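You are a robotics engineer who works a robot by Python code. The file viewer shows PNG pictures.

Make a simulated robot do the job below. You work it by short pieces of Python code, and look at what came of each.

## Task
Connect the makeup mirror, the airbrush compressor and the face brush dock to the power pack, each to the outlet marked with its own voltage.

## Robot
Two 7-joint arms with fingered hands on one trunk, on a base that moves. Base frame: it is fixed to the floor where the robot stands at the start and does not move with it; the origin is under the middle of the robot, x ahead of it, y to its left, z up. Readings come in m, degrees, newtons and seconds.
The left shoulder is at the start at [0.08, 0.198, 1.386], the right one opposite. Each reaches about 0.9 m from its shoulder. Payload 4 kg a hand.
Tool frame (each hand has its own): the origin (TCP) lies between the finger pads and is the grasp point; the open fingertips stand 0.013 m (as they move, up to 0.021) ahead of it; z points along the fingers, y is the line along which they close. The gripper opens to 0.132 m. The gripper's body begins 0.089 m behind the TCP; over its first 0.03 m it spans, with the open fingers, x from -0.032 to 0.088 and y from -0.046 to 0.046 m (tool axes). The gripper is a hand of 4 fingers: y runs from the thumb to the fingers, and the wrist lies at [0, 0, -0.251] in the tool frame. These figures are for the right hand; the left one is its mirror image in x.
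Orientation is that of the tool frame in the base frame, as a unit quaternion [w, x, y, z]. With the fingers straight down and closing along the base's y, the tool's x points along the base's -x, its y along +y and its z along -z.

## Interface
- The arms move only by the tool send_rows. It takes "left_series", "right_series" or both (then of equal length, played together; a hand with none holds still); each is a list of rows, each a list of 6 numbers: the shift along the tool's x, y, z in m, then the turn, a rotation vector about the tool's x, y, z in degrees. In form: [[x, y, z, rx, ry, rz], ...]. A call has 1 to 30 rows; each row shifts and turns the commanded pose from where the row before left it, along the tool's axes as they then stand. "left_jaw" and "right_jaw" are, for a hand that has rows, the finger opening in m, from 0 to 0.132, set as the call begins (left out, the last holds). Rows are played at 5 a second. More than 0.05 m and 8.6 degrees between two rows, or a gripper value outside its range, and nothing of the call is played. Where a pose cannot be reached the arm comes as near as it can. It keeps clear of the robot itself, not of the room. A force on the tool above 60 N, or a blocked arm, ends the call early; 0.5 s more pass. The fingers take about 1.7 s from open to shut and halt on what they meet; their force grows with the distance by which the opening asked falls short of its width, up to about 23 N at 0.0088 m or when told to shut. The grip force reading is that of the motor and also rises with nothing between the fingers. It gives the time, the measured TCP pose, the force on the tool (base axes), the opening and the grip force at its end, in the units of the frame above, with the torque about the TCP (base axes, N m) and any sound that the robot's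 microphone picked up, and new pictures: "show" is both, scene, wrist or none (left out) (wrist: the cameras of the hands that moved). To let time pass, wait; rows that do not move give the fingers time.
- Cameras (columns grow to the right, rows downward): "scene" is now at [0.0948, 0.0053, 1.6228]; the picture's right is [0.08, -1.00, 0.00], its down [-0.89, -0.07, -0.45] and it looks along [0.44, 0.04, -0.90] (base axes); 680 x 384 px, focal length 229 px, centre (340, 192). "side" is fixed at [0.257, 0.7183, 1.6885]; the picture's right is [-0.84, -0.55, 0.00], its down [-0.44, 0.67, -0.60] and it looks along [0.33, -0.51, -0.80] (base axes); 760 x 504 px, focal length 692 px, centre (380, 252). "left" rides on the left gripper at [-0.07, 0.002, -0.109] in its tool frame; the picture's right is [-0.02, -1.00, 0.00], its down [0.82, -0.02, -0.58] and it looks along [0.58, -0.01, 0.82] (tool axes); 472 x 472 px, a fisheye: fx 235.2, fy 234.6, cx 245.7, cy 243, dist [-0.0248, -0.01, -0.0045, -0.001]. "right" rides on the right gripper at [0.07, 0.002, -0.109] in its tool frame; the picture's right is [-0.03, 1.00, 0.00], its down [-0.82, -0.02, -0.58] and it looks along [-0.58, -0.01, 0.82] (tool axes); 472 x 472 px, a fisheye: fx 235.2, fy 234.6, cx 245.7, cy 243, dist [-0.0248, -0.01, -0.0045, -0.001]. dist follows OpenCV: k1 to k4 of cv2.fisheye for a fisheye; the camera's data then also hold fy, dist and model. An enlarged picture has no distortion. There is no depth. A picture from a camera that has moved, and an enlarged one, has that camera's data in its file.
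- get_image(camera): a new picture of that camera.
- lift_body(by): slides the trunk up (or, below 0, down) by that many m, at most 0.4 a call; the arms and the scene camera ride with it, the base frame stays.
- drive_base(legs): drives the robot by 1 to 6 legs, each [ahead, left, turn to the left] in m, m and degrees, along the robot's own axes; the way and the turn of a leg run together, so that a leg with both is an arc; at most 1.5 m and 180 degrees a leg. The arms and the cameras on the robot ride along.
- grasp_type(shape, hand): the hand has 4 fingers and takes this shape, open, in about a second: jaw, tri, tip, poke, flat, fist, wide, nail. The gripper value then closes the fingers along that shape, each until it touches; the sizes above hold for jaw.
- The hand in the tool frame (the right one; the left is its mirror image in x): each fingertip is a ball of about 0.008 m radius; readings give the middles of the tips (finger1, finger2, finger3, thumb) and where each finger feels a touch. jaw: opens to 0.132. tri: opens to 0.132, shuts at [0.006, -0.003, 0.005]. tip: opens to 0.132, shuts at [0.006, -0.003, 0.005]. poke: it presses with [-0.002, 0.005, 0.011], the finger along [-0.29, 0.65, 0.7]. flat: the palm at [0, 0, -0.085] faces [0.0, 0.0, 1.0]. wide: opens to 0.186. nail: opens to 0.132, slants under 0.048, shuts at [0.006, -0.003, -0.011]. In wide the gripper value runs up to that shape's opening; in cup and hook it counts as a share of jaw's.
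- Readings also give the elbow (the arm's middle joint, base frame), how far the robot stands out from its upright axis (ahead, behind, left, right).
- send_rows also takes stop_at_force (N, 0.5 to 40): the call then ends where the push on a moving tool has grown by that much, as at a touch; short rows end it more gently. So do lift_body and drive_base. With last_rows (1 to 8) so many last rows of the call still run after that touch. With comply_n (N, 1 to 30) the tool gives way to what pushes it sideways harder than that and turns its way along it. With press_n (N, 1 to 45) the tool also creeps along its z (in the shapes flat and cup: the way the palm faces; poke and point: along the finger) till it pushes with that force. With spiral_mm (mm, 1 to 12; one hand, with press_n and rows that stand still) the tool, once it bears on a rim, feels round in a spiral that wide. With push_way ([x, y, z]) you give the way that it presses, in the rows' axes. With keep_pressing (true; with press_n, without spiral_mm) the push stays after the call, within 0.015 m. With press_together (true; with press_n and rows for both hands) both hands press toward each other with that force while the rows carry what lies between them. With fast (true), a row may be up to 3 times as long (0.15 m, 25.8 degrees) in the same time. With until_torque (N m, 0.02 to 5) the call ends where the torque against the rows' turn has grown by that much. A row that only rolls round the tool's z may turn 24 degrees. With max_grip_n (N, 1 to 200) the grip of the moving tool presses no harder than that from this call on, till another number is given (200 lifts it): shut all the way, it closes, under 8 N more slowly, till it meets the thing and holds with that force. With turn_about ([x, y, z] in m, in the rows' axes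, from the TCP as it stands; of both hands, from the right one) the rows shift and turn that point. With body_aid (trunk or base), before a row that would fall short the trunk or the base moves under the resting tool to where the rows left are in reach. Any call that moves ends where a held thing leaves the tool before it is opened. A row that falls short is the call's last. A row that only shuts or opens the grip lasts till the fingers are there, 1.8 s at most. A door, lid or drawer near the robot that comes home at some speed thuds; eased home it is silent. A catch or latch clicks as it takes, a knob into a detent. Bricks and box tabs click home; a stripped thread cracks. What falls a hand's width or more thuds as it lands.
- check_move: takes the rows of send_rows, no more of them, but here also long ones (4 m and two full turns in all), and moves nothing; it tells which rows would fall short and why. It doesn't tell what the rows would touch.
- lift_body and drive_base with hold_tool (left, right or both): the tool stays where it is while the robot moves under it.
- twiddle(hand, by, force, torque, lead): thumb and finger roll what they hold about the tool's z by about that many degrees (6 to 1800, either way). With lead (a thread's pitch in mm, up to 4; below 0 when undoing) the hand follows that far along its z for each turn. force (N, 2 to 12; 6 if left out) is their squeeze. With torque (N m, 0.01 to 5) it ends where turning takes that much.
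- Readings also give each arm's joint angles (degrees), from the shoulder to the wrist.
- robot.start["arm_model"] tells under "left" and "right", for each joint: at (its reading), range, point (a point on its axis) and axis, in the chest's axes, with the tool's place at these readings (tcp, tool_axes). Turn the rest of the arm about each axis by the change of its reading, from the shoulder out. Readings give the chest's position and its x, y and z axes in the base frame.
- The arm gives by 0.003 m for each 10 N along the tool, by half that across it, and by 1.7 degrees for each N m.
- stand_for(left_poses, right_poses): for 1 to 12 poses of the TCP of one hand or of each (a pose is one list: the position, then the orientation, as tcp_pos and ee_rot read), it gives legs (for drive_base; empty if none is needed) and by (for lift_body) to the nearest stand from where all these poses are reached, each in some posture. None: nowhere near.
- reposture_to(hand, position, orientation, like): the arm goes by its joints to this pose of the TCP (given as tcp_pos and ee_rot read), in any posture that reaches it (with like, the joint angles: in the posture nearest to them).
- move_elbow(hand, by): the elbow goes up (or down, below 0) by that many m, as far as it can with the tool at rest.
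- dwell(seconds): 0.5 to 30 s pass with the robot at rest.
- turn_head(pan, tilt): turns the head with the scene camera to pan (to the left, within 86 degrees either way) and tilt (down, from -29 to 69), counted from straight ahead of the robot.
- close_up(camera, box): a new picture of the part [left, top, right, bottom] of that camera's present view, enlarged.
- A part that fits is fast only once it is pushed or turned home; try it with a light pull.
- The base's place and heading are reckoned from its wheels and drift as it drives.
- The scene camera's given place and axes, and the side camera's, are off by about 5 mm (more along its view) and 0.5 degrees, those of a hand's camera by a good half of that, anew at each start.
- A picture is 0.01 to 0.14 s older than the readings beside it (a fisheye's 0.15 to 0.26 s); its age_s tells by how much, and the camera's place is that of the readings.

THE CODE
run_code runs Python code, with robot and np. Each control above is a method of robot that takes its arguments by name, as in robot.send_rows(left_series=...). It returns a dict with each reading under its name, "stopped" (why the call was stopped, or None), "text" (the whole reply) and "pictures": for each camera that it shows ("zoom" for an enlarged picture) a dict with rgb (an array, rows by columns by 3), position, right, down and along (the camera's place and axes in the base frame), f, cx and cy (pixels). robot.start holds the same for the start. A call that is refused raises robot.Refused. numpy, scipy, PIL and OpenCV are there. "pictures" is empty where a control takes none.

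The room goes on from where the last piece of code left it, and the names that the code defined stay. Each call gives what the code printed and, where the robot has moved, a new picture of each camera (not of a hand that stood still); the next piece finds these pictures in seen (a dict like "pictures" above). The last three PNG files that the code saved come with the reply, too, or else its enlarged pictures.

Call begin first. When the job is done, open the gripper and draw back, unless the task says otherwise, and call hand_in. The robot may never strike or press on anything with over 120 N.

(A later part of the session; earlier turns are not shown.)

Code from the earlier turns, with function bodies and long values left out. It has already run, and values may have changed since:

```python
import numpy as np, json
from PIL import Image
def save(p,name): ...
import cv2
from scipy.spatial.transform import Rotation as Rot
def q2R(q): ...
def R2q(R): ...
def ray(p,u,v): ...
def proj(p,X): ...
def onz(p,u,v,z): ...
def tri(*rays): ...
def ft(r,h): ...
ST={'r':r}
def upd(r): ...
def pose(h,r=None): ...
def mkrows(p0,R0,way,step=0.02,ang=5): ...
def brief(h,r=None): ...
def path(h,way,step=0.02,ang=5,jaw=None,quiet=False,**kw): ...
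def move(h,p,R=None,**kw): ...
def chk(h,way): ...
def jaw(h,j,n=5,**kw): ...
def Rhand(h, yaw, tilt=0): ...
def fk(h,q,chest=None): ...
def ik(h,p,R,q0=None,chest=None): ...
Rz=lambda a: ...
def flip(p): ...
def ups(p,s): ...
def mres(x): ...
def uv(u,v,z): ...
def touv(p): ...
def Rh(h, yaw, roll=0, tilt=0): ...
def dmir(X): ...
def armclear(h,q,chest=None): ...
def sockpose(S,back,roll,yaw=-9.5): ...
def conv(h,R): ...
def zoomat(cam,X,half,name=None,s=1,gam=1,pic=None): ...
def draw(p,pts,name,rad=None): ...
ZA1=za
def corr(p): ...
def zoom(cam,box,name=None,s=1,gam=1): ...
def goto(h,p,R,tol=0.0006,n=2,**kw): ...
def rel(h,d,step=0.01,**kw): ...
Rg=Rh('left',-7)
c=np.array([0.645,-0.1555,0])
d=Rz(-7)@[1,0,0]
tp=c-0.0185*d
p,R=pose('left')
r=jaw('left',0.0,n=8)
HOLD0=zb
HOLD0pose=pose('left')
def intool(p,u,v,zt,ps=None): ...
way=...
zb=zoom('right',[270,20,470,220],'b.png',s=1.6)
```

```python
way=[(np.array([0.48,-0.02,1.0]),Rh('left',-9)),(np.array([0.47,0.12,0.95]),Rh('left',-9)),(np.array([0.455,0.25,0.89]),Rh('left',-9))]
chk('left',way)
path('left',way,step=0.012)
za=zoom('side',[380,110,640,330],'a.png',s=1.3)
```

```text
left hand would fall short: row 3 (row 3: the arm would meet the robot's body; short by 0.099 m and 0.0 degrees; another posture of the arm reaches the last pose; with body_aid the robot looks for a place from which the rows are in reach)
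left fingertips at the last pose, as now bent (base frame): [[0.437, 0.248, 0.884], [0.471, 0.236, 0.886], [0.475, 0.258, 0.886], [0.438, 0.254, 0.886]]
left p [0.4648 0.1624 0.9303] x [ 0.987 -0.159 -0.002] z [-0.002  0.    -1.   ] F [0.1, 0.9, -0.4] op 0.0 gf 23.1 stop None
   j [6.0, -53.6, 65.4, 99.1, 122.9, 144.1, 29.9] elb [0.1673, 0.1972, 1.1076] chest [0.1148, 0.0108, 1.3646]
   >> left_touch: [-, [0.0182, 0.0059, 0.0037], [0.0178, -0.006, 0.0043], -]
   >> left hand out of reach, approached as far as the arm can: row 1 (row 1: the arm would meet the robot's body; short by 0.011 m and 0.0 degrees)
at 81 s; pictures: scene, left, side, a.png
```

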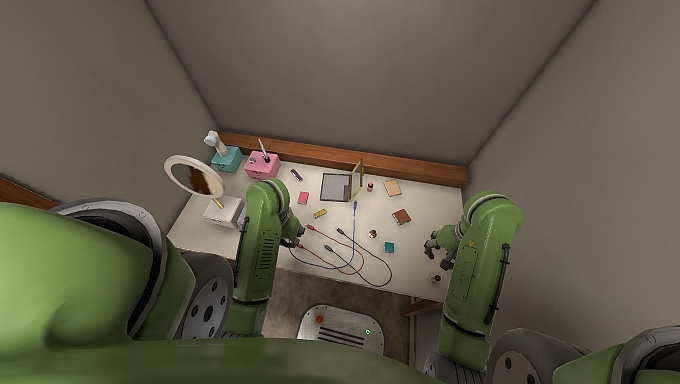

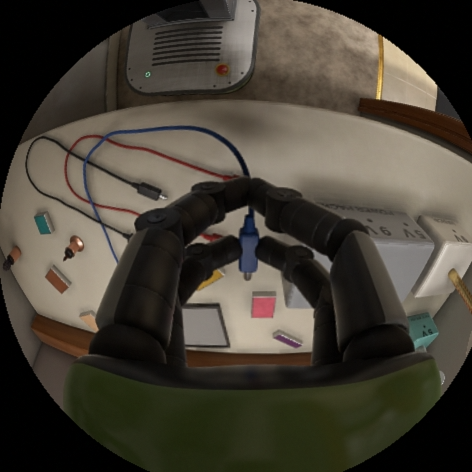

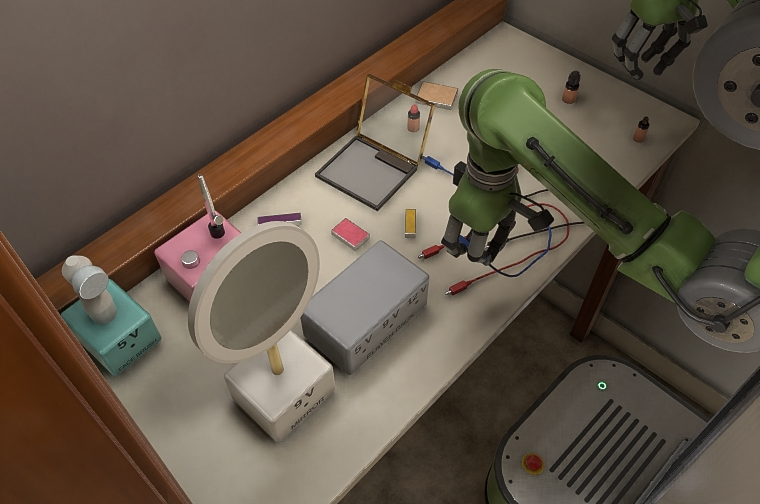

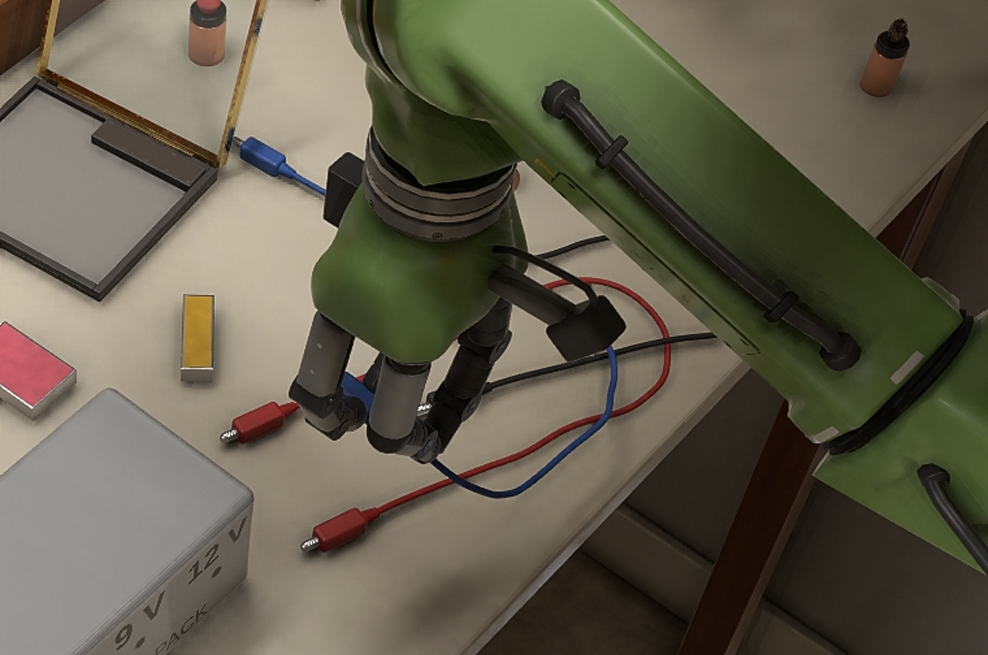

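```python
r=upd(robot.drive_base(legs=[[-0.08,0,0]],hold_tool='left')); brief('left'); print(r['robot x, y, heading'])
def ok(h,way,verbose=True):
    p0,R0=pose(h); rows=mkrows(p0,R0,way,0.05,20)
    if len(rows)>30: rows=mkrows(p0,R0,way,9,170)
    t=robot.check_move(**{h+'_series':rows})['text']
    good='every row is in reach' in t
    if not good and verbose: print('CHECK:',t)
    return good
def spath(h,way,**kw):
    if not ok(h,way): raise RuntimeError('not in reach')
    return path(h,way,**kw)
way=[(np.array([0.455,0.25,0.89]),Rh('left',-9)),(np.array([0.455,0.33,0.87]),Rh('left',-9)),(np.array([0.47,0.45,0.86]),Rh('left',-9,20)),(np.array([0.515,0.45,0.856]),Rh('left',-9,20))]
print(ok('left',way))
```

```text
left p [0.4636 0.1623 0.9318] x [ 0.988 -0.156 -0.002] z [-0.002  0.    -1.   ] F [0.5, -0.2, -0.7] op 0.0 gf 22.7 stop None
   j [4.4, -36.2, 66.4, 81.7, 120.9, 146.7, 29.5] elb [0.1742, 0.2014, 1.103] chest [0.0348, 0.0267, 1.363]
   >> left_touch: [-, [0.018, 0.0067, 0.0048], [0.018, -0.0055, 0.004], -]
[0.0347, 0.0295, -11.8]
True
at 83 s; pictures: scene, right, side
```

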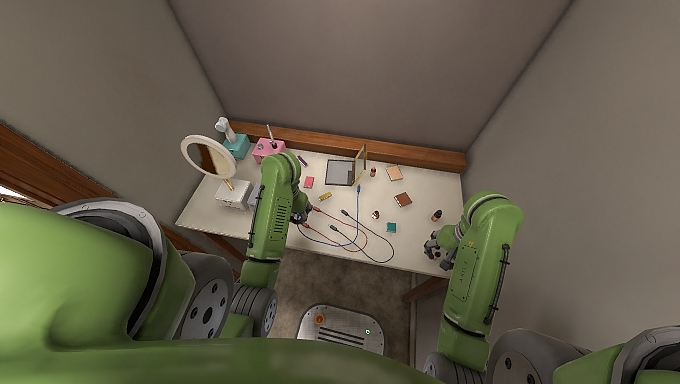

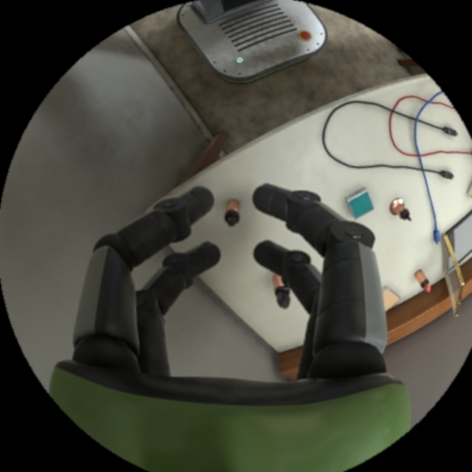

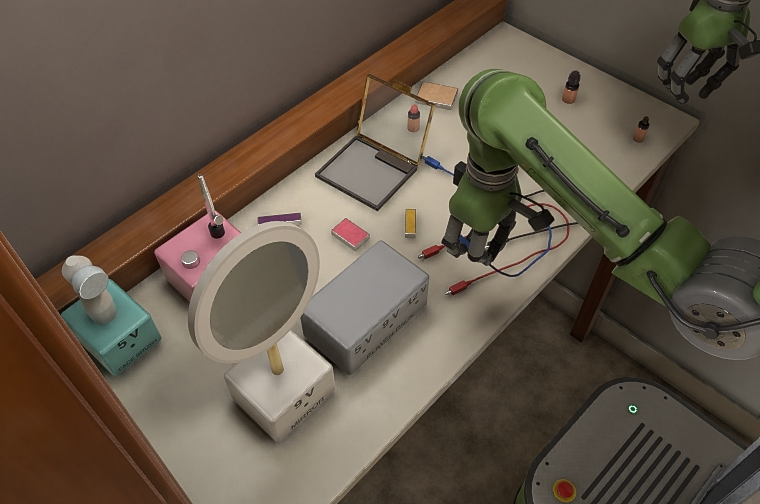

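```python
way=[(np.array([0.43,0.22,0.885]),Rh('left',-9)),(np.array([0.44,0.31,0.865]),Rh('left',-9))]
spath('left',way,step=0.01)
za=zoom('scene',[270,170,420,280],'a.png',s=1.5)
```

```text
left p [0.4423 0.3105 0.8641] x [ 0.988 -0.156 -0.002] z [-0.002 -0.002 -1.   ] F [-0.1, 0.6, -0.5] op 0.0 gf 22.8 stop None
   j [32.4, -33.2, 54.1, 83.3, 132.1, 131.5, 12.6] elb [0.1556, 0.2025, 1.0751] chest [0.0366, 0.0262, 1.3602]
   >> left_touch: [-, [0.0177, 0.0055, 0.0043], [0.0178, -0.0061, 0.0038], -]
at 87 s; pictures: scene, left, side, a.png
```

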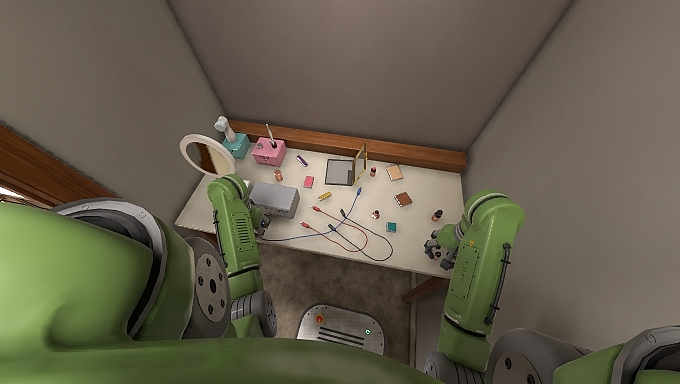

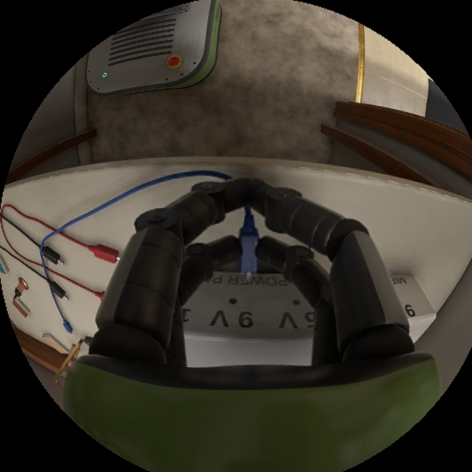

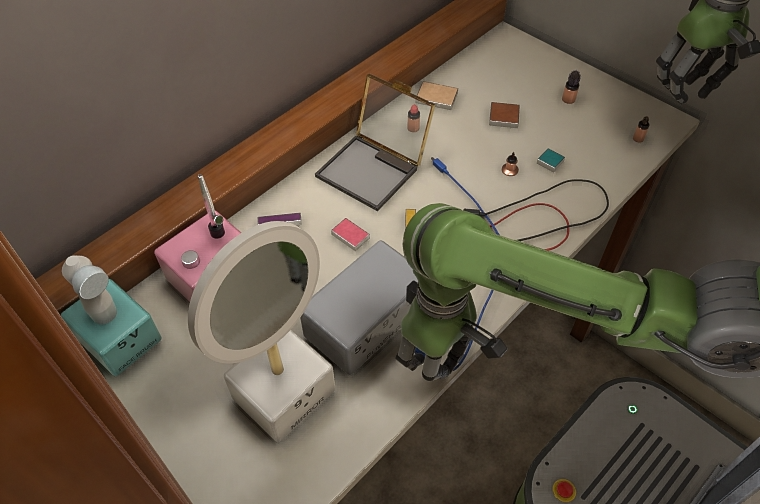

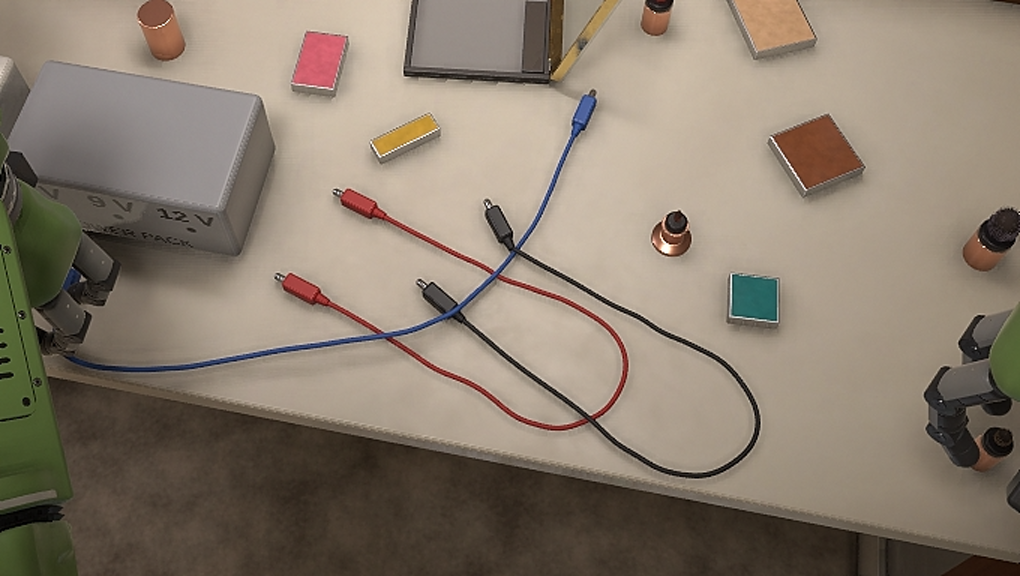

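```python
way=[(np.array([0.45,0.40,0.865]),Rh('left',-9,10)),(np.array([0.462,0.455,0.862]),Rh('left',-9,20))]
spath('left',way,step=0.008)
za=zoom('scene',[250,170,400,280],'a.png',s=1.5)
zb=zoom('left',[180,220,320,360],'b.png',s=2,gam=0.7)
zc=zoom('side',[270,350,390,440],'c.png',s=1.3,gam=0.8)
```

```text
left p [0.4615 0.4554 0.8609] x [ 0.988 -0.154  0.001] z [ 0.054  0.338 -0.94 ] F [0.3, -0.1, 0.5] op 0.0 gf 22.7 stop None
   j [41.6, -23.0, 45.2, 81.6, 128.6, 110.9, 13.5] elb [0.1798, 0.2192, 1.0609] chest [0.0365, 0.026, 1.3577]
   >> left_touch: [-, [0.0176, 0.0055, 0.0041], [0.0174, -0.0058, 0.0041], -]
at 95 s; pictures: scene, left, side, a.png, b.png, c.png
```

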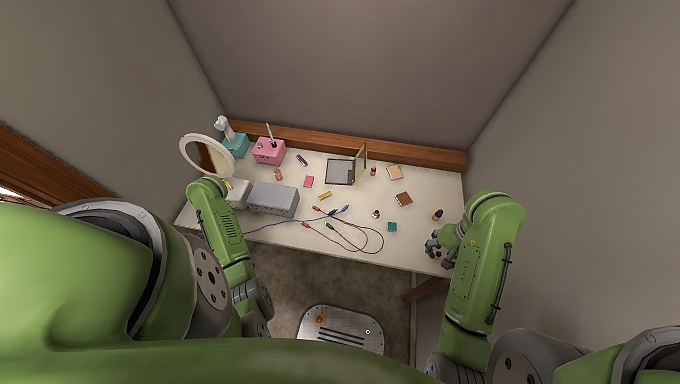

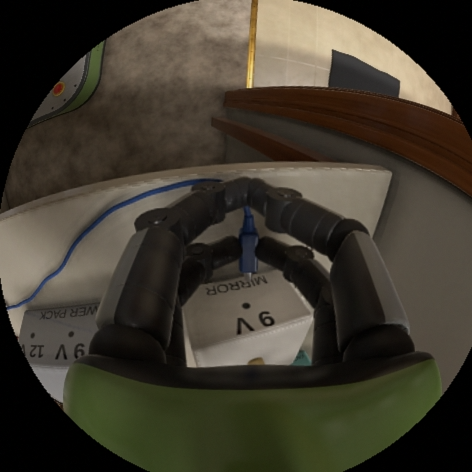

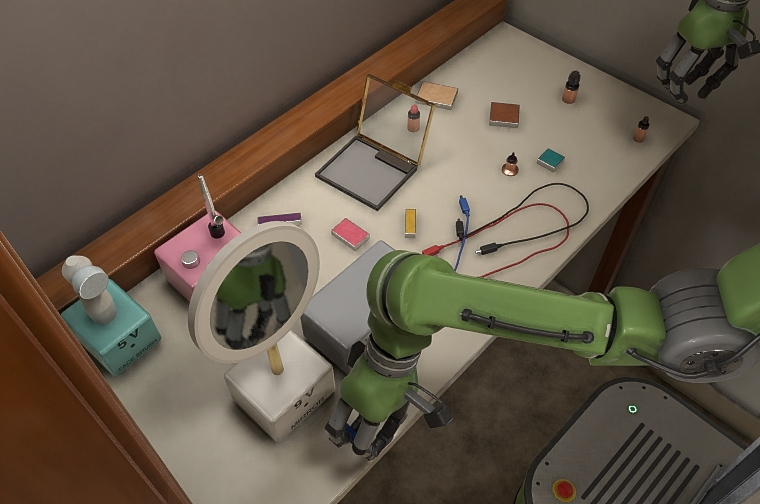

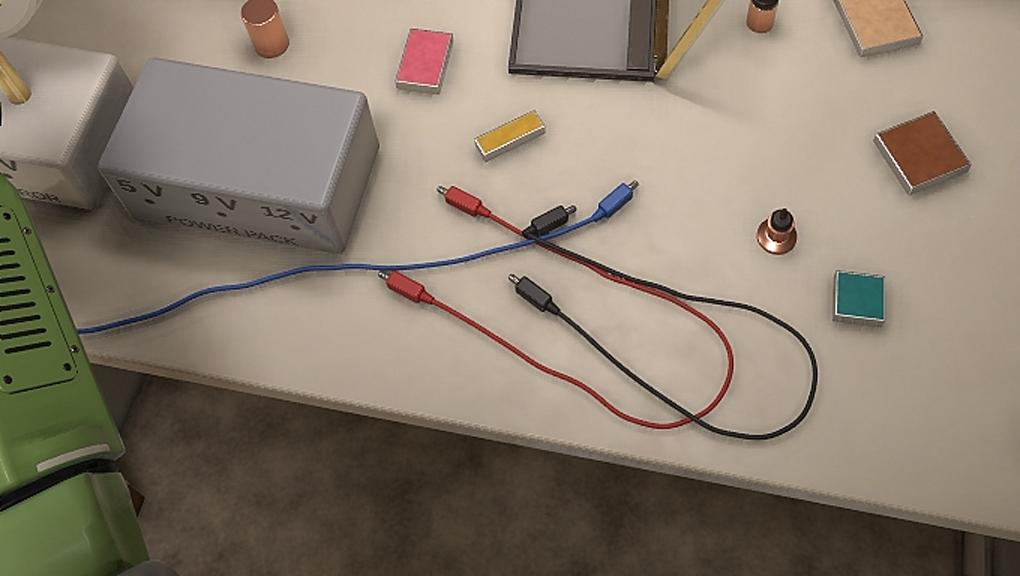

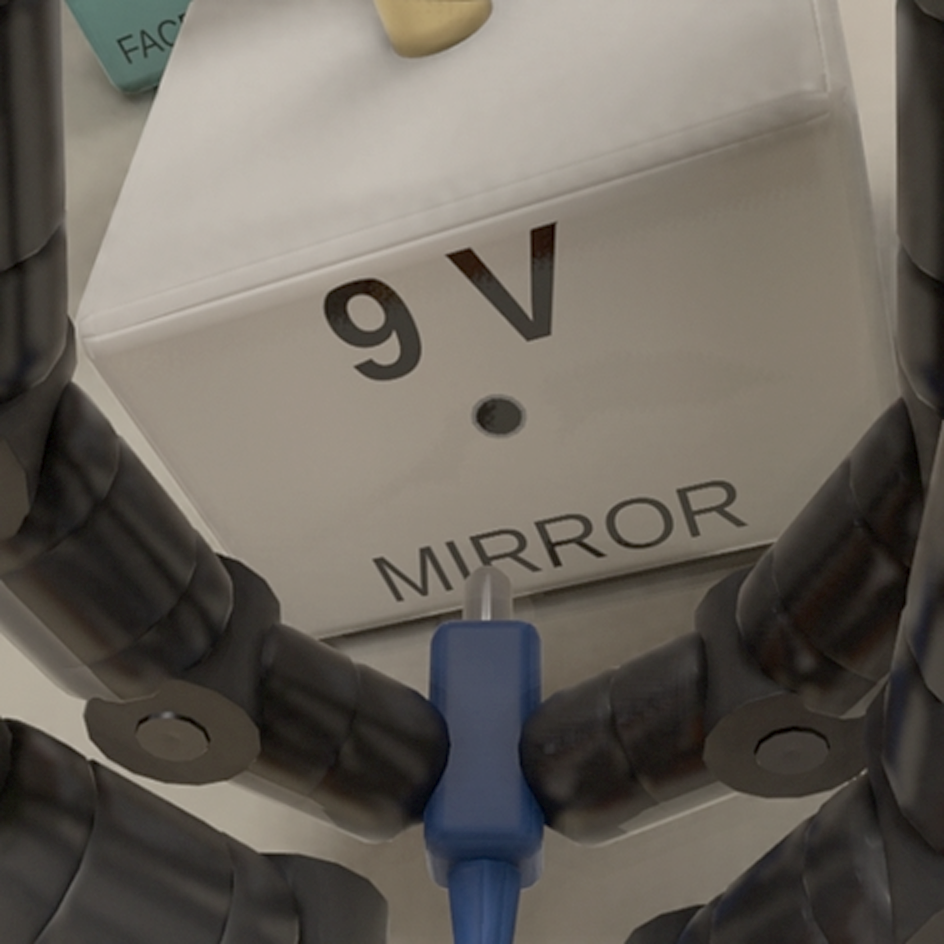

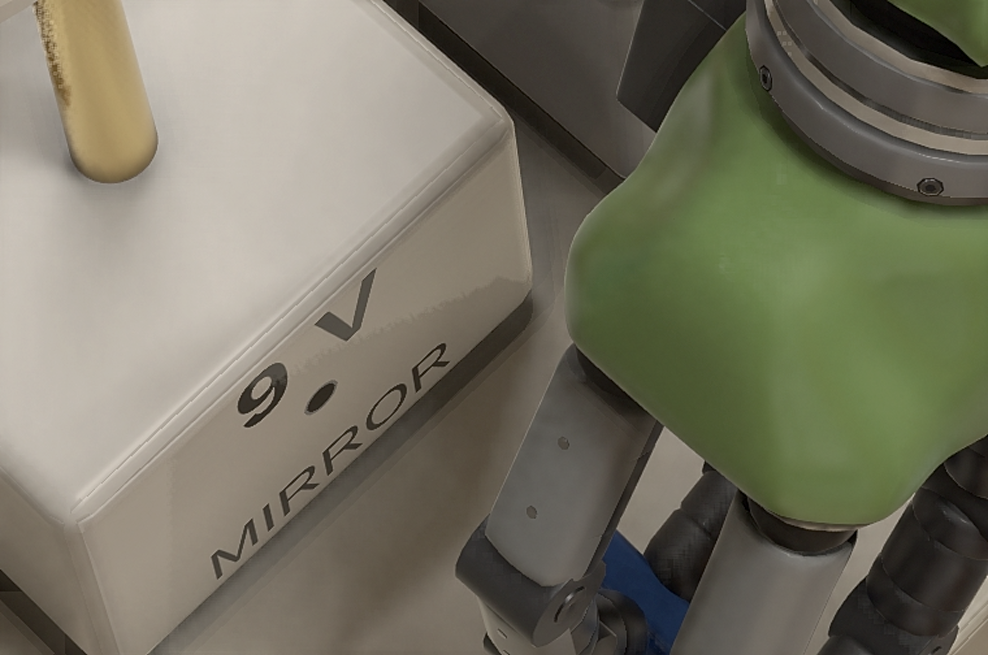

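```python
def blob(p,u,v,rad=45):
    g=cv2.cvtColor(np.asarray(p['rgb']).astype('uint8'),cv2.COLOR_RGB2GRAY).astype(float); g=cv2.GaussianBlur(g,(0,0),1.5)
    u,v=int(round(u)),int(round(v)); x0,y0=max(u-rad,0),max(v-rad,0); sub=g[y0:v+rad,x0:u+rad]
    th=(np.percentile(sub,75)+np.percentile(sub,2))/2
    n,lab,st,cen=cv2.connectedComponentsWithStats((sub<th).astype('uint8'))
    c=[i for i in range(1,n) if st[i,4]>25]
    i=min(c,key=lambda i:np.hypot(cen[i][0]+x0-u,cen[i][1]+y0-v))
    return cen[i][0]+x0,cen[i][1]+y0,st[i,2],st[i,3]
def edgeyaw(p,a,b,z):
    A,B=onz(p,*a,z),onz(p,*b,z); dd=A-B; return np.degrees(np.arctan2(-dd[0],dd[1])),A,B
print(edgeyaw(zb,(92,338),(820,112),0.878)); print(edgeyaw(zb,(330,637),(770,545),0.800))
b1=blob(zb,498,416); print(b1); bs=blob(zc,320,397); print(bs)
V1=zb; VS=zc
print('tip',intool(zb,488,590,0.0084),intool(zb,487,623,0.0024),intool(zb,483,830,0.0024))
Sm,e=tri(ray(V1,*b1[:2]),ray(VS,*bs[:2])); print(Sm,e)
rays=[ray(V1,*b1[:2])]
for pp in ([0.462,0.455,0.90],[0.485,0.452,0.885]):
    spath('left',[(np.array(pp),Rh('left',-9,20))],step=0.01,quiet=True)
    z=zoom('left',[180,190,320,330],'a.png',s=2,gam=0.7); u,v=proj(z,Sm); b=blob(z,u,v,60); print(u,v,b); rays.append(ray(z,*b[:2]))
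spath('left',[(np.array([0.485,0.452,0.858]),Rh('left',-9,20))],step=0.01)
z=zoom('left',[180,220,320,360],'b.png',s=2,gam=0.7); u,v=proj(z,Sm); b=blob(z,u,v,50); print(u,v,b); rays.append(ray(z,*b[:2]))
print(tri(*rays))
```

```text
(np.float64(-9.876856527528592), array([0.5521, 0.4925, 0.878 ]), array([0.536 , 0.3999, 0.878 ]))
(np.float64(-10.685566166305874), array([0.5687, 0.495 , 0.8   ]), array([0.554 , 0.4167, 0.8   ]))
(np.float64(498.2295438088342), np.float64(415.9768283852281), np.int32(47), np.int32(37))
(np.float64(320.51020408163265), np.float64(397.10430839002265), np.int32(28), np.int32(31))
tip [ 0.047  -0.0008  0.0084] [ 0.0362 -0.0005  0.0024] [ 0.0087 -0.0001  0.0024]
[0.5492 0.4472 0.8466] [0.000775135898833995, 0.0007751358988339699]
571.4002323100116 388.95303230952777 (np.float64(578.7174757281554), np.float64(385.63398058252426), np.int32(44), np.int32(30))
552.6692041950621 421.75201995145835 (np.float64(525.8914146539477), np.float64(439.3978079967526), np.int32(89), np.int32(96))
left p [0.484  0.4515 0.8571] x [ 0.987 -0.162 -0.002] z [ 0.053  0.336 -0.941] F [-0.4, -0.3, -0.3] op 0.0 gf 22.8 stop None
   j [39.4, -18.0, 42.5, 79.7, 127.5, 112.1, 14.4] elb [0.1981, 0.2279, 1.0561] chest [0.0359, 0.0272, 1.3516]
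   >> left_touch: [-, [0.0182, 0.0054, 0.0048], [0.0188, -0.0066, 0.0045], -]
487.9930318113215 501.2885869643374 (np.float64(484.1816502463054), np.float64(498.1625615763547), np.int32(53), np.int32(40))
(array([0.5426, 0.4471, 0.8521]), [0.0010345355969212339, 0.002144319418617696, 0.0030234287718720818, 0.000856397486628198])
at 105 s; pictures: scene, left, side, a.png, b.png
```

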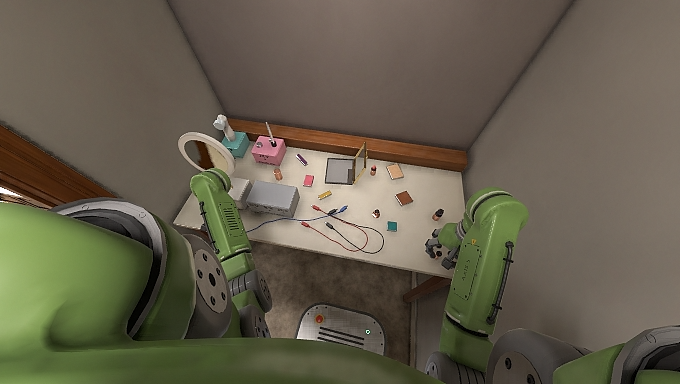

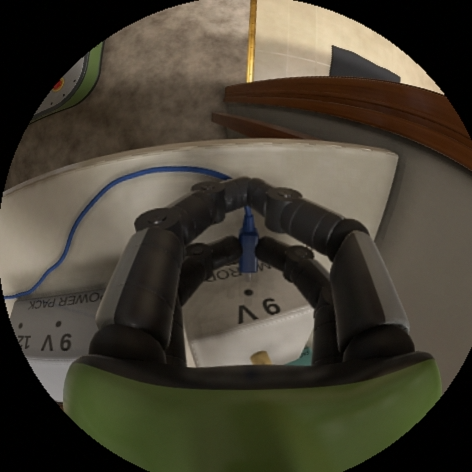

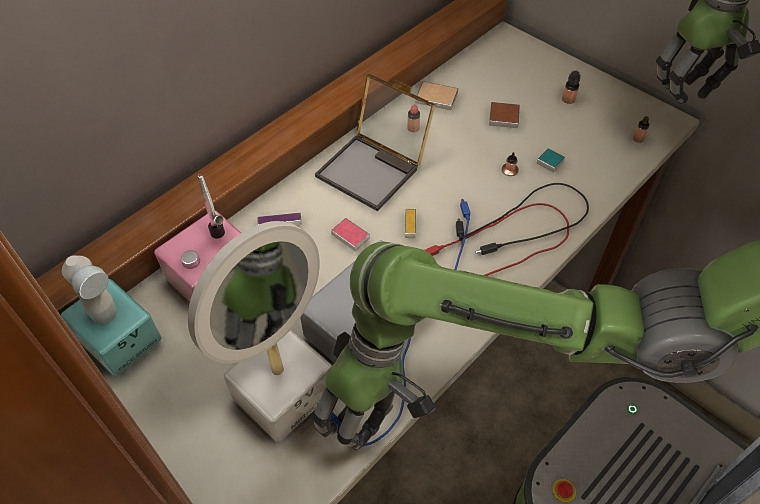

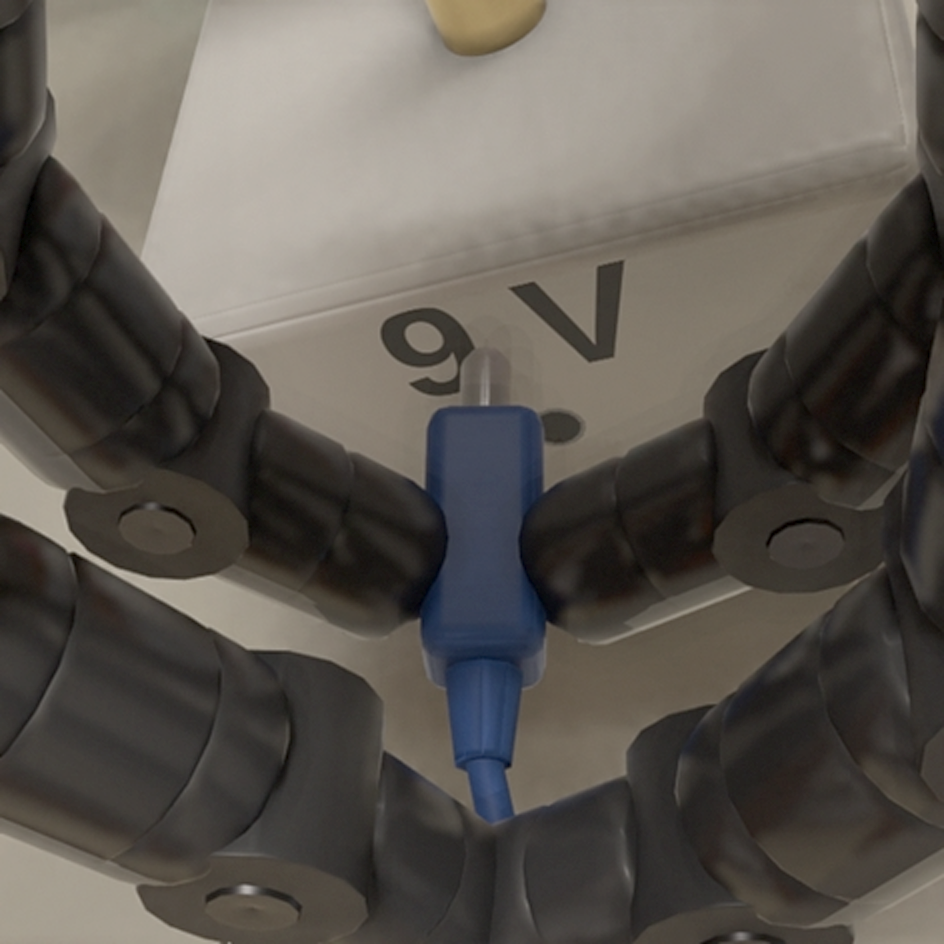

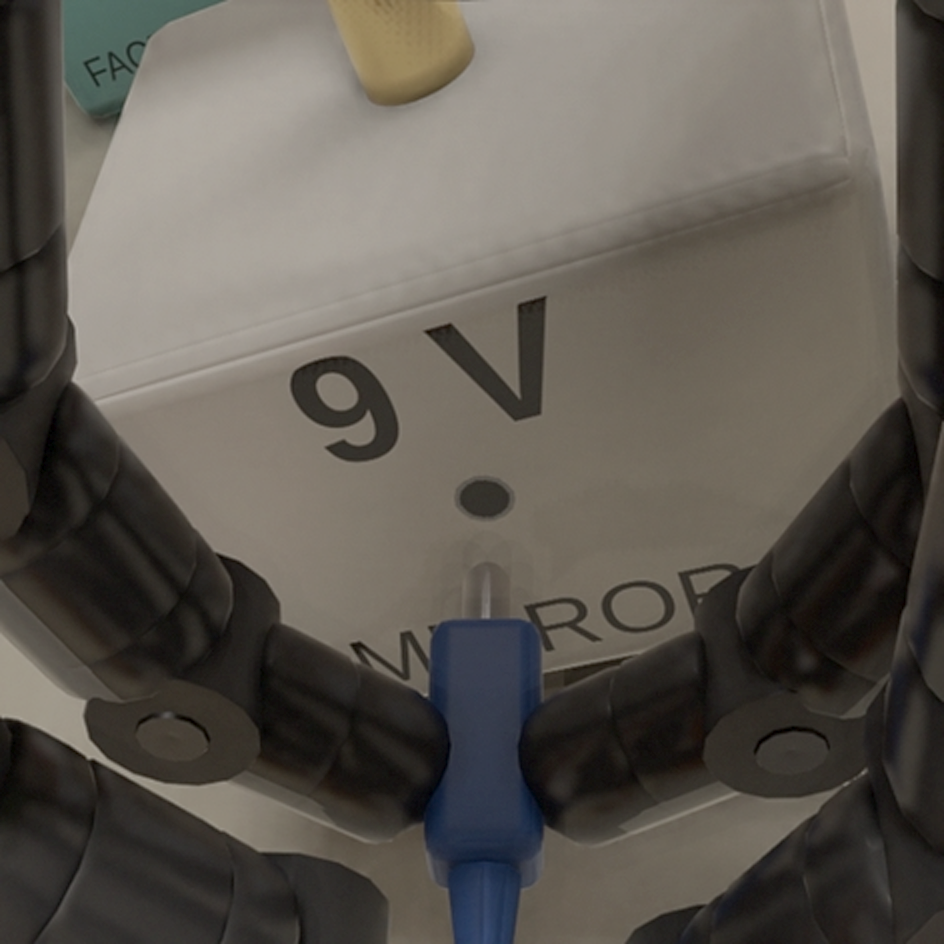

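```python
V4=z
print(tri(rays[0],rays[1],rays[3]))
r=robot.get_image(camera='left'); print([k for k in r.keys()])
pc=r['pictures']['left']; P0,R0=pose('left')
print(R0.T@(pc['position']-P0), R0.T@pc['right'],R0.T@pc['down'],R0.T@pc['along'])
print(P0, fk('left',ST['r']['left_joint angles'])[0])
r2=robot.dwell(seconds=0.5); print(r2['left_tcp_pos'],r2['left_ee_rot'],ST['r']['left_ee_rot']); upd(r2)
pc=robot.get_image(camera='left')['pictures']['left']; P0,R0=pose('left')
print(pc['position'],R0.T@(pc['position']-P0), R0.T@pc['right'],R0.T@pc['down'],R0.T@pc['along'])
for zz in (HOLD0,V1,V4): print({a:b for a,b in zz.items() if a!='rgb'})
print(HOLD0pose[1].T@(HOLD0['position']-HOLD0pose[0]),HOLD0pose[1].T@HOLD0['along'])
```

```text
(array([0.55  , 0.4472, 0.846 ]), [0.000836072469345942, 0.0011380904276442722, 0.0006467036271681365])
['stopped', 'text', 'taken', 'pictures']
[-0.0694  0.0027 -0.1083] [-0.0326 -0.9994 -0.0006] [ 0.8181 -0.0263 -0.5745] [ 0.5742 -0.0193  0.8185]
[0.484  0.4515 0.8571] [0.4831 0.4523 0.8575]
[0.4838, 0.4516, 0.8566] [-0.172, 0.982, -0.077, 0.012] [-0.172, 0.982, -0.08, 0.013]
[0.4093 0.424  0.9583] [-0.0696  0.0021 -0.1087] [-0.0265 -0.9997 -0.0008] [ 0.8165 -0.0212 -0.5769] [ 0.5768 -0.016   0.8167]
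{'position': array([ 0.5543, -0.1491,  0.9494]), 'right': array([-0.099 , -0.9951, -0.004 ]), 'down': array([-0.8161,  0.0834, -0.572 ]), 'along': array([ 0.5695, -0.0533, -0.8202]), 'f': 1472.6, 'cx': 501.7, 'cy': 449.5, 'age_s': 0.204}
{'position': array([0.3879, 0.425 , 0.9643]), 'right': array([-0.1204, -0.9324, -0.3407]), 'down': array([-0.7779,  0.3018, -0.5512]), 'along': array([ 0.6168,  0.1987, -0.7617]), 'f': 1385.8, 'cx': 501.9, 'cy': 797.5, 'age_s': 0.219}
{'position': array([0.4118, 0.4229, 0.9593]), 'right': array([-0.1278, -0.9311, -0.3416]), 'down': array([-0.7771,  0.3081, -0.5488]), 'along': array([ 0.6162,  0.1954, -0.7629]), 'f': 1385.8, 'cx': 501.9, 'cy': 797.5, 'age_s': 0.204}
[-0.0689  0.004  -0.1107] [ 0.5752 -0.0134  0.8178]
at 109 s; pictures: scene, side
```

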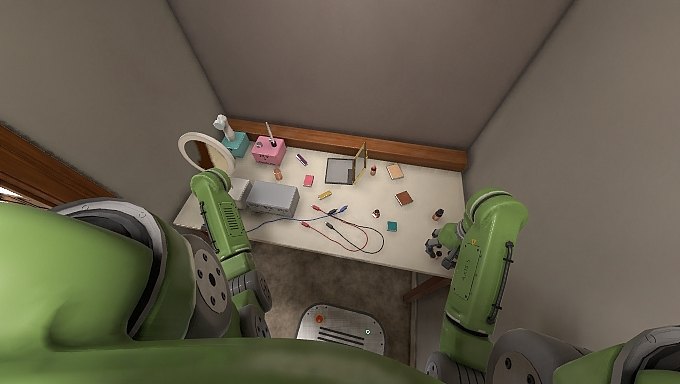

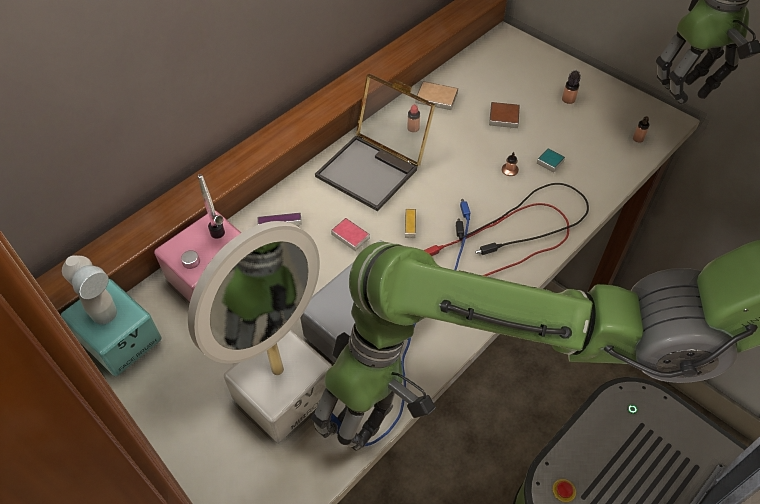

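```python
def toolcam(p,cor=True):
    q=dict(p); q['right']=-np.array([-0.0255,-0.9997,0.0001]); q['down']=-np.array([0.8154,-0.0208,-0.5786]); q['along']=np.array([0.5785,-0.0147,0.8156])
    q['position']=np.array([-0.07,0.002,-0.109])+(CC[0]*q['right']+CC[1]*q['down'] if cor else 0); return q
CC=[0,0]
T=toolcam(ZA1)
for X,px in [([0.018,0,0.005],(476.5,194)),([-0.018,0,0.005],(460.5,532))]:
    X=np.array(X); dep=(X-T['position'])@T['along']; print((proj(T,X)-px)*dep/T['f'])
CC=list(np.mean([(proj(T,np.array(X))-px)*((np.array(X)-T['position'])@T['along'])/T['f'] for X,px in [([0.018,0,0.005],(476.5,194)),([-0.018,0,0.005],(460.5,532))]],axis=0)); print(CC)
def tz(p,u,v,zt):
    return onz(toolcam(p),u,v,zt)
def tx(p,u,v,xt):
    o,dd=ray(toolcam(p),u,v); return o+dd*(xt-o[0])/dd[0]
print('hold0',tz(HOLD0,491,236,0.008),tz(HOLD0,488,268,0.002),tz(HOLD0,481,485,0.002),tz(HOLD0,475,620,0.008))
print('now',tz(V4,487,586,0.008),tz(V4,487,621,0.002),tz(V4,483,832,0.002))
P0,R0=pose('left'); Sm=np.array([0.5495,0.4472,0.8465]); St=R0.T@(Sm-P0); print(St, tx(V4,484.2,498.2,St[0]))
```

```text
[ 0.0021 -0.0027]
[ 0.0023 -0.0032]
[np.float64(0.0022044047457627104), np.float64(-0.002936699774011303)]
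hold0 [0.0454 0.0001 0.008 ] [0.0352 0.0001 0.002 ] [0.0083 0.0003 0.002 ] [-0.0025  0.0001  0.008 ]
now [ 0.0471 -0.0005  0.008 ] [ 0.0361 -0.0001  0.002 ] [0.0082 0.0004 0.002 ]
[ 0.0656 -0.0021  0.0113] [ 0.0656 -0.0015  0.0112]
at 109 s; pictures: none, as the robot has not moved
```

```python
z=zoom('left',[180,170,320,310],None,s=2,gam=0.7)
im=np.hstack([HOLD0['rgb'][170:700,380:600],z['rgb'][170:700,380:600]])
im=cv2.resize(im,None,fx=2,fy=2,interpolation=cv2.INTER_CUBIC)
for y in range(0,im.shape[0],100): cv2.line(im,(400,y),(480,y),(0,255,0),1)
Image.fromarray(im).save('a.png')
```

```text
at 112 s; pictures: a.png
```

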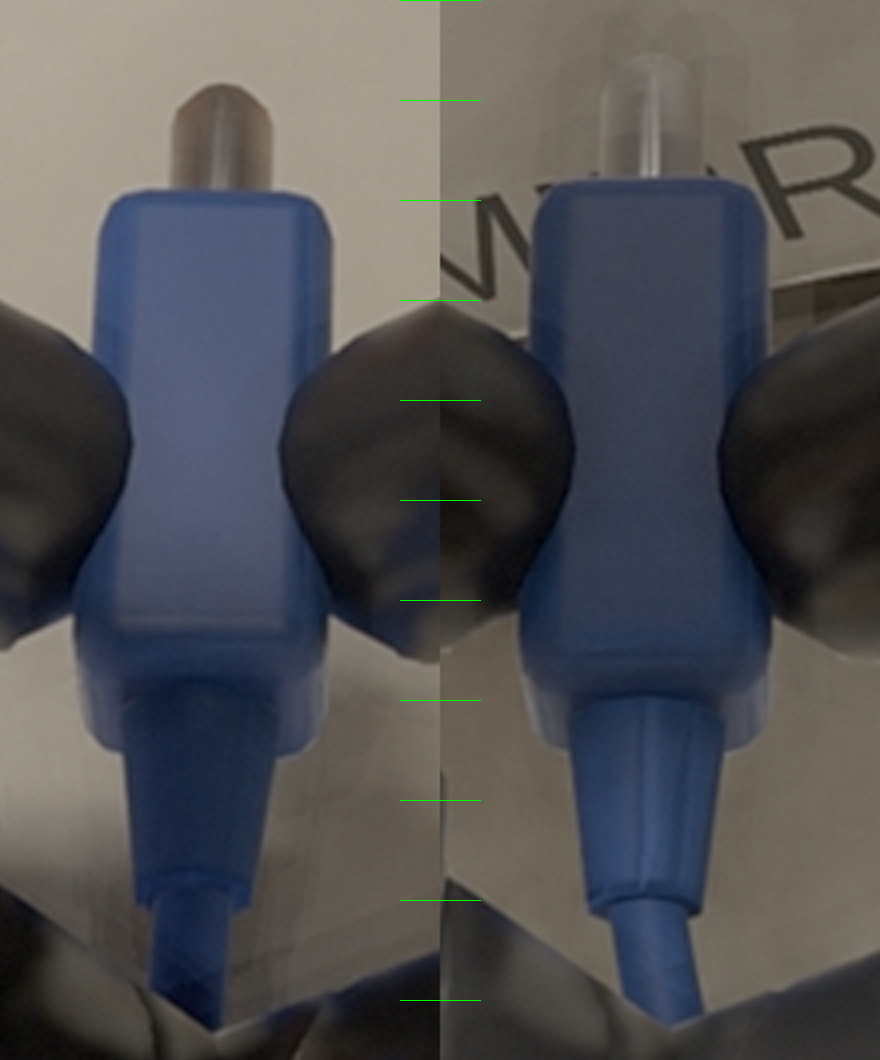

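```python
def plugpose(S,yaw,roll,gap,tipT,aT):
    aT=np.array(aT)/np.linalg.norm(aT); ax=np.cross(aT,[1,0,0]); s=np.linalg.norm(ax)
    Rc=Rot.from_rotvec(ax/s*np.arcsin(s)).as_matrix() if s>1e-6 else np.eye(3)
    R=Rh('left',yaw,roll)@Rc; dd=Rz(yaw)@[1,0,0]
    return S-dd*gap-R@np.array(tipT),R
def axis(pitch,yawl=0): return np.array([np.cos(np.radians(pitch)),-np.sin(np.radians(yawl)),-np.sin(np.radians(pitch))])
upd(robot.dwell(seconds=0.5))
P0,R0=pose('left'); Sw=P0+R0@tx(V4,484.2,498.2,0.0656); print(Sw)
tipT=np.array([0.048,-0.0006,0.0057]); aT=axis(4.3,1.2)
p,R=plugpose(Sw,-10.2,20,0.006,tipT,aT)
spath('left',[(p,R)],step=0.004,ang=2)
BOX=[205,220,295,310]
z=zoom('left',BOX,'a.png',s=2,gam=0.7); V5=z
zc=zoom('side',[280,370,370,440],'b.png',s=1.3,gam=0.8)
print('tip px',proj(toolcam(z),tipT-0.0025*aT),'hole expected',proj(toolcam(z),tipT+0.006*aT))
```

```text
[0.5494 0.4466 0.8465]
left p [0.4963 0.4528 0.8559] x [ 0.983 -0.171 -0.073] z [-0.009  0.352 -0.936] F [0.2, 0.4, 0.0] op 0.0 gf 23.0 stop None
   j [37.1, -13.4, 42.2, 73.9, 123.0, 115.0, 13.5] elb [0.22, 0.233, 1.0565] chest [0.0362, 0.0271, 1.3516]
   >> left_touch: [-, [0.0183, 0.0061, 0.0042], [0.0191, -0.006, 0.0043], -]
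tip px [490.9678 341.1708] hole expected [492.2262 246.6035]
at 118 s; pictures: scene, left, side, a.png, b.png
```

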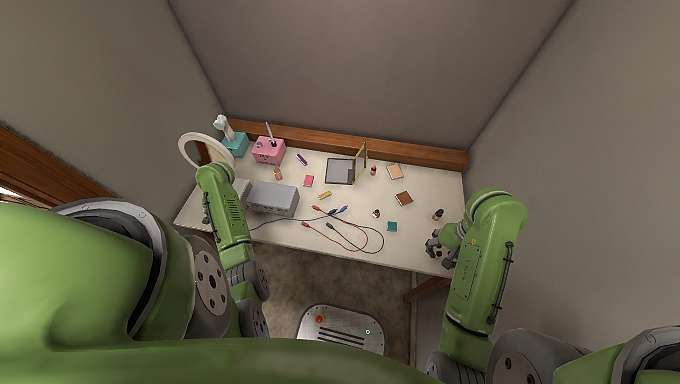

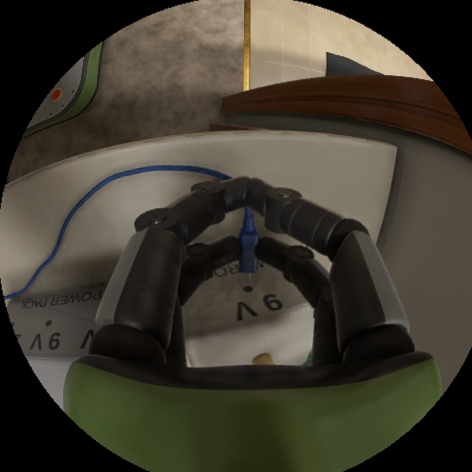

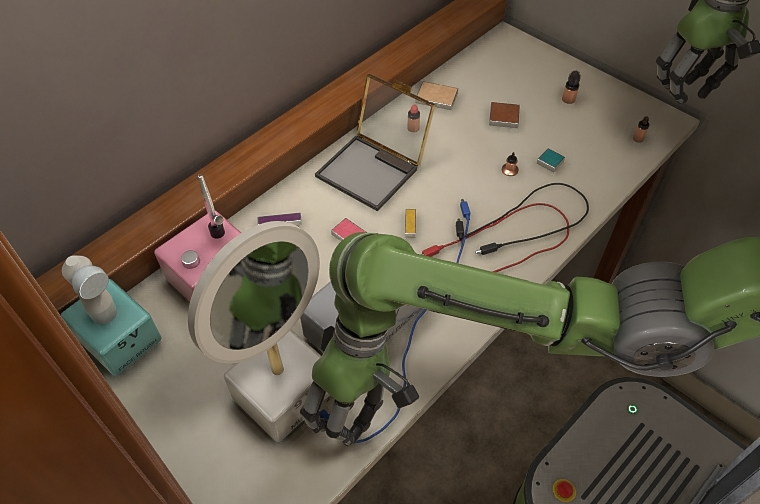

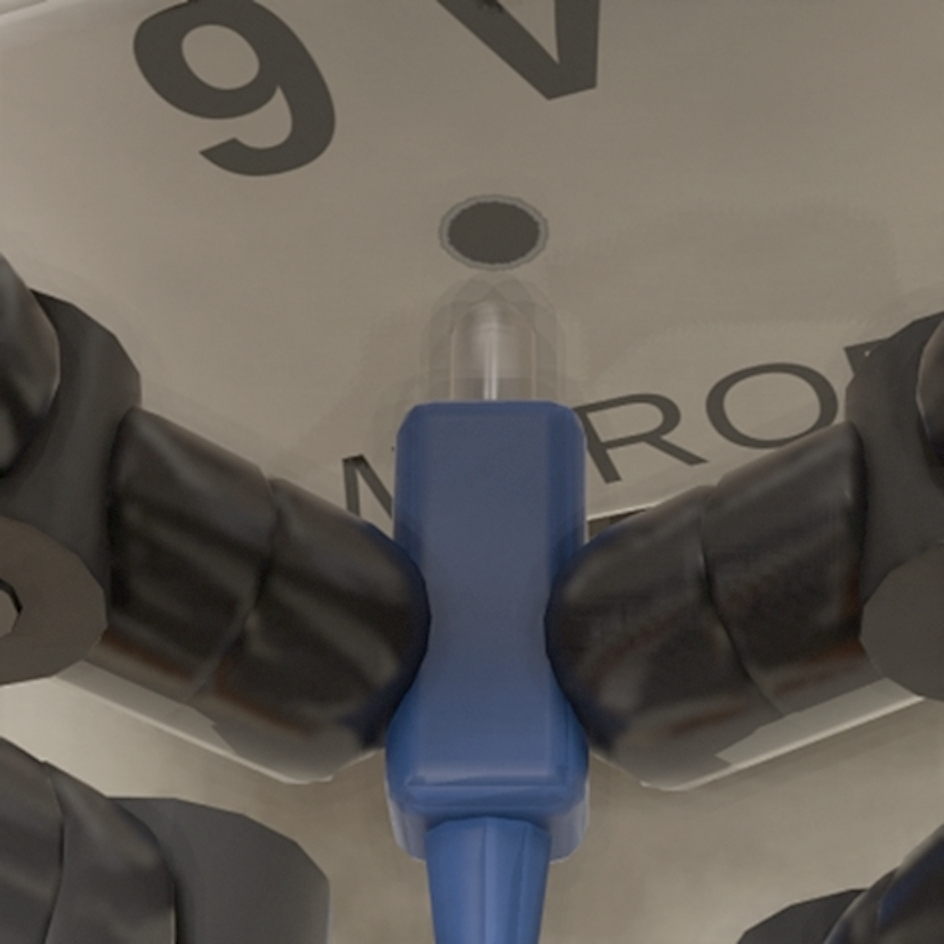

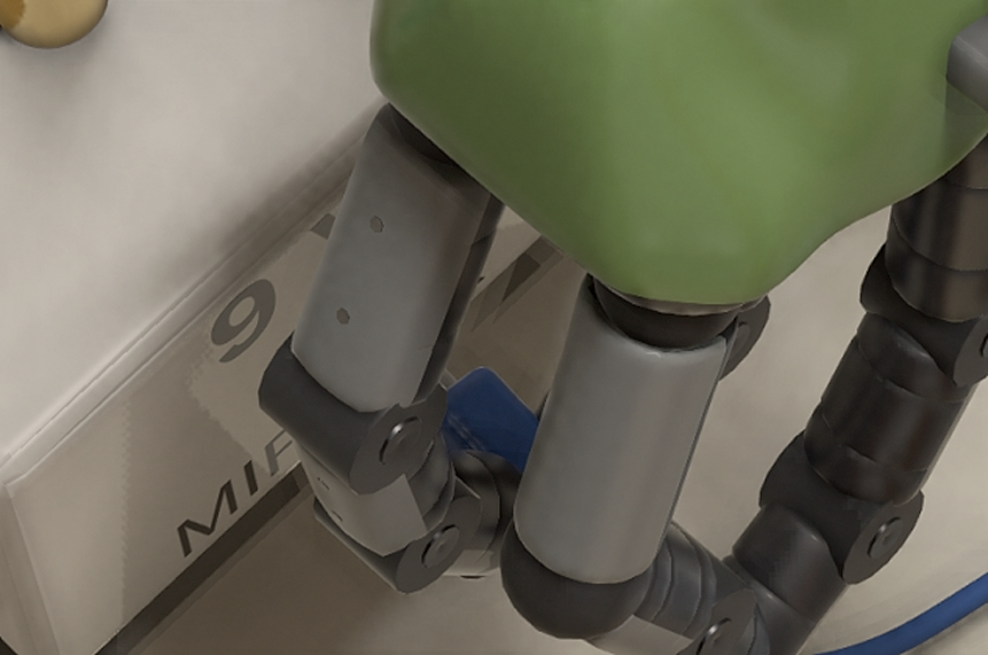

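```python
def handclear(p,R):
    blk=min(dmir(p+R@[x,y,zz]) for x in (0.052,) for y in (-0.016,0,0.016) for zz in (-0.10,-0.125,-0.15))
    body=min(dmir(p+R@[0.036*np.cos(a),0.047*np.sin(a),zz]) for a in np.linspace(0,6.28,16) for zz in (-0.08,-0.12,-0.16))
    fl=min(dmir(p+R@[0,0,zz]) for zz in (-0.17,-0.2))-0.045
    wr=dmir(p+R@[0,0,-0.251])-0.068
    cam=dmir(p+R@[-0.075,0,-0.11])-0.025
    return np.round([blk,body,fl,wr,cam],3)
for ro in (20,30,35): print(ro,handclear(*plugpose(Sw,-10.2,ro,-0.012,tipT,aT)))
P0,R0=pose('left')
p,R=plugpose(P0+R0@(tipT+0.006*aT),-10.2,32,0.006,tipT,aT)
spath('left',[(p,R)],step=0.004,ang=3)
z=zoom('left',BOX,'a.png',s=2,gam=0.7); print(blob(z,494,235,70))
def push(dist,aT,stop,step=0.001,**kw):
    n=int(np.ceil(abs(dist)/step-1e-9)); row=[float(x) for x in np.array(aT)*dist/n]+[0,0,0]
    P0,R0=pose('left')
    a=dict(stop_at_force=stop) if stop else {}
    r=upd(robot.send_rows(left_series=[row]*n,**a,**kw)); P1,_=pose('left')
    print('moved',R0.T@(P1-P0),'F tool',R0.T@np.array(r['left_wrist_force'])); brief('left'); return r
def meanF(t=1.0):
    r=upd(robot.dwell(seconds=t)); F=pose('left')[1].T@np.array(r['left_mean force']); print('mean F tool',F); return F
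meanF()
```

```text
20 [0.012 0.029 0.021 0.004 0.114]
30 [0.012 0.031 0.021 0.011 0.117]
35 [0.018 0.032 0.025 0.02  0.119]
left p [0.496  0.4512 0.8552] x [ 0.985 -0.152 -0.076] z [ 0.018  0.538 -0.843] F [0.1, 0.3, -0.3] op 0.0 gf 23.2 stop None
   j [30.5, -16.9, 38.8, 78.2, 116.0, 106.3, 25.7] elb [0.1994, 0.2203, 1.0466] chest [0.0359, 0.0269, 1.3516]
   >> left_touch: [-, [0.0181, 0.006, 0.0039], [0.018, -0.0064, 0.0038], -]
(np.float64(505.58141517476554), np.float64(233.14428815004263), np.int32(93), np.int32(64))
mean F tool [0.3749 0.2512 0.1405]
at 125 s; pictures: scene, left, side, a.png
```

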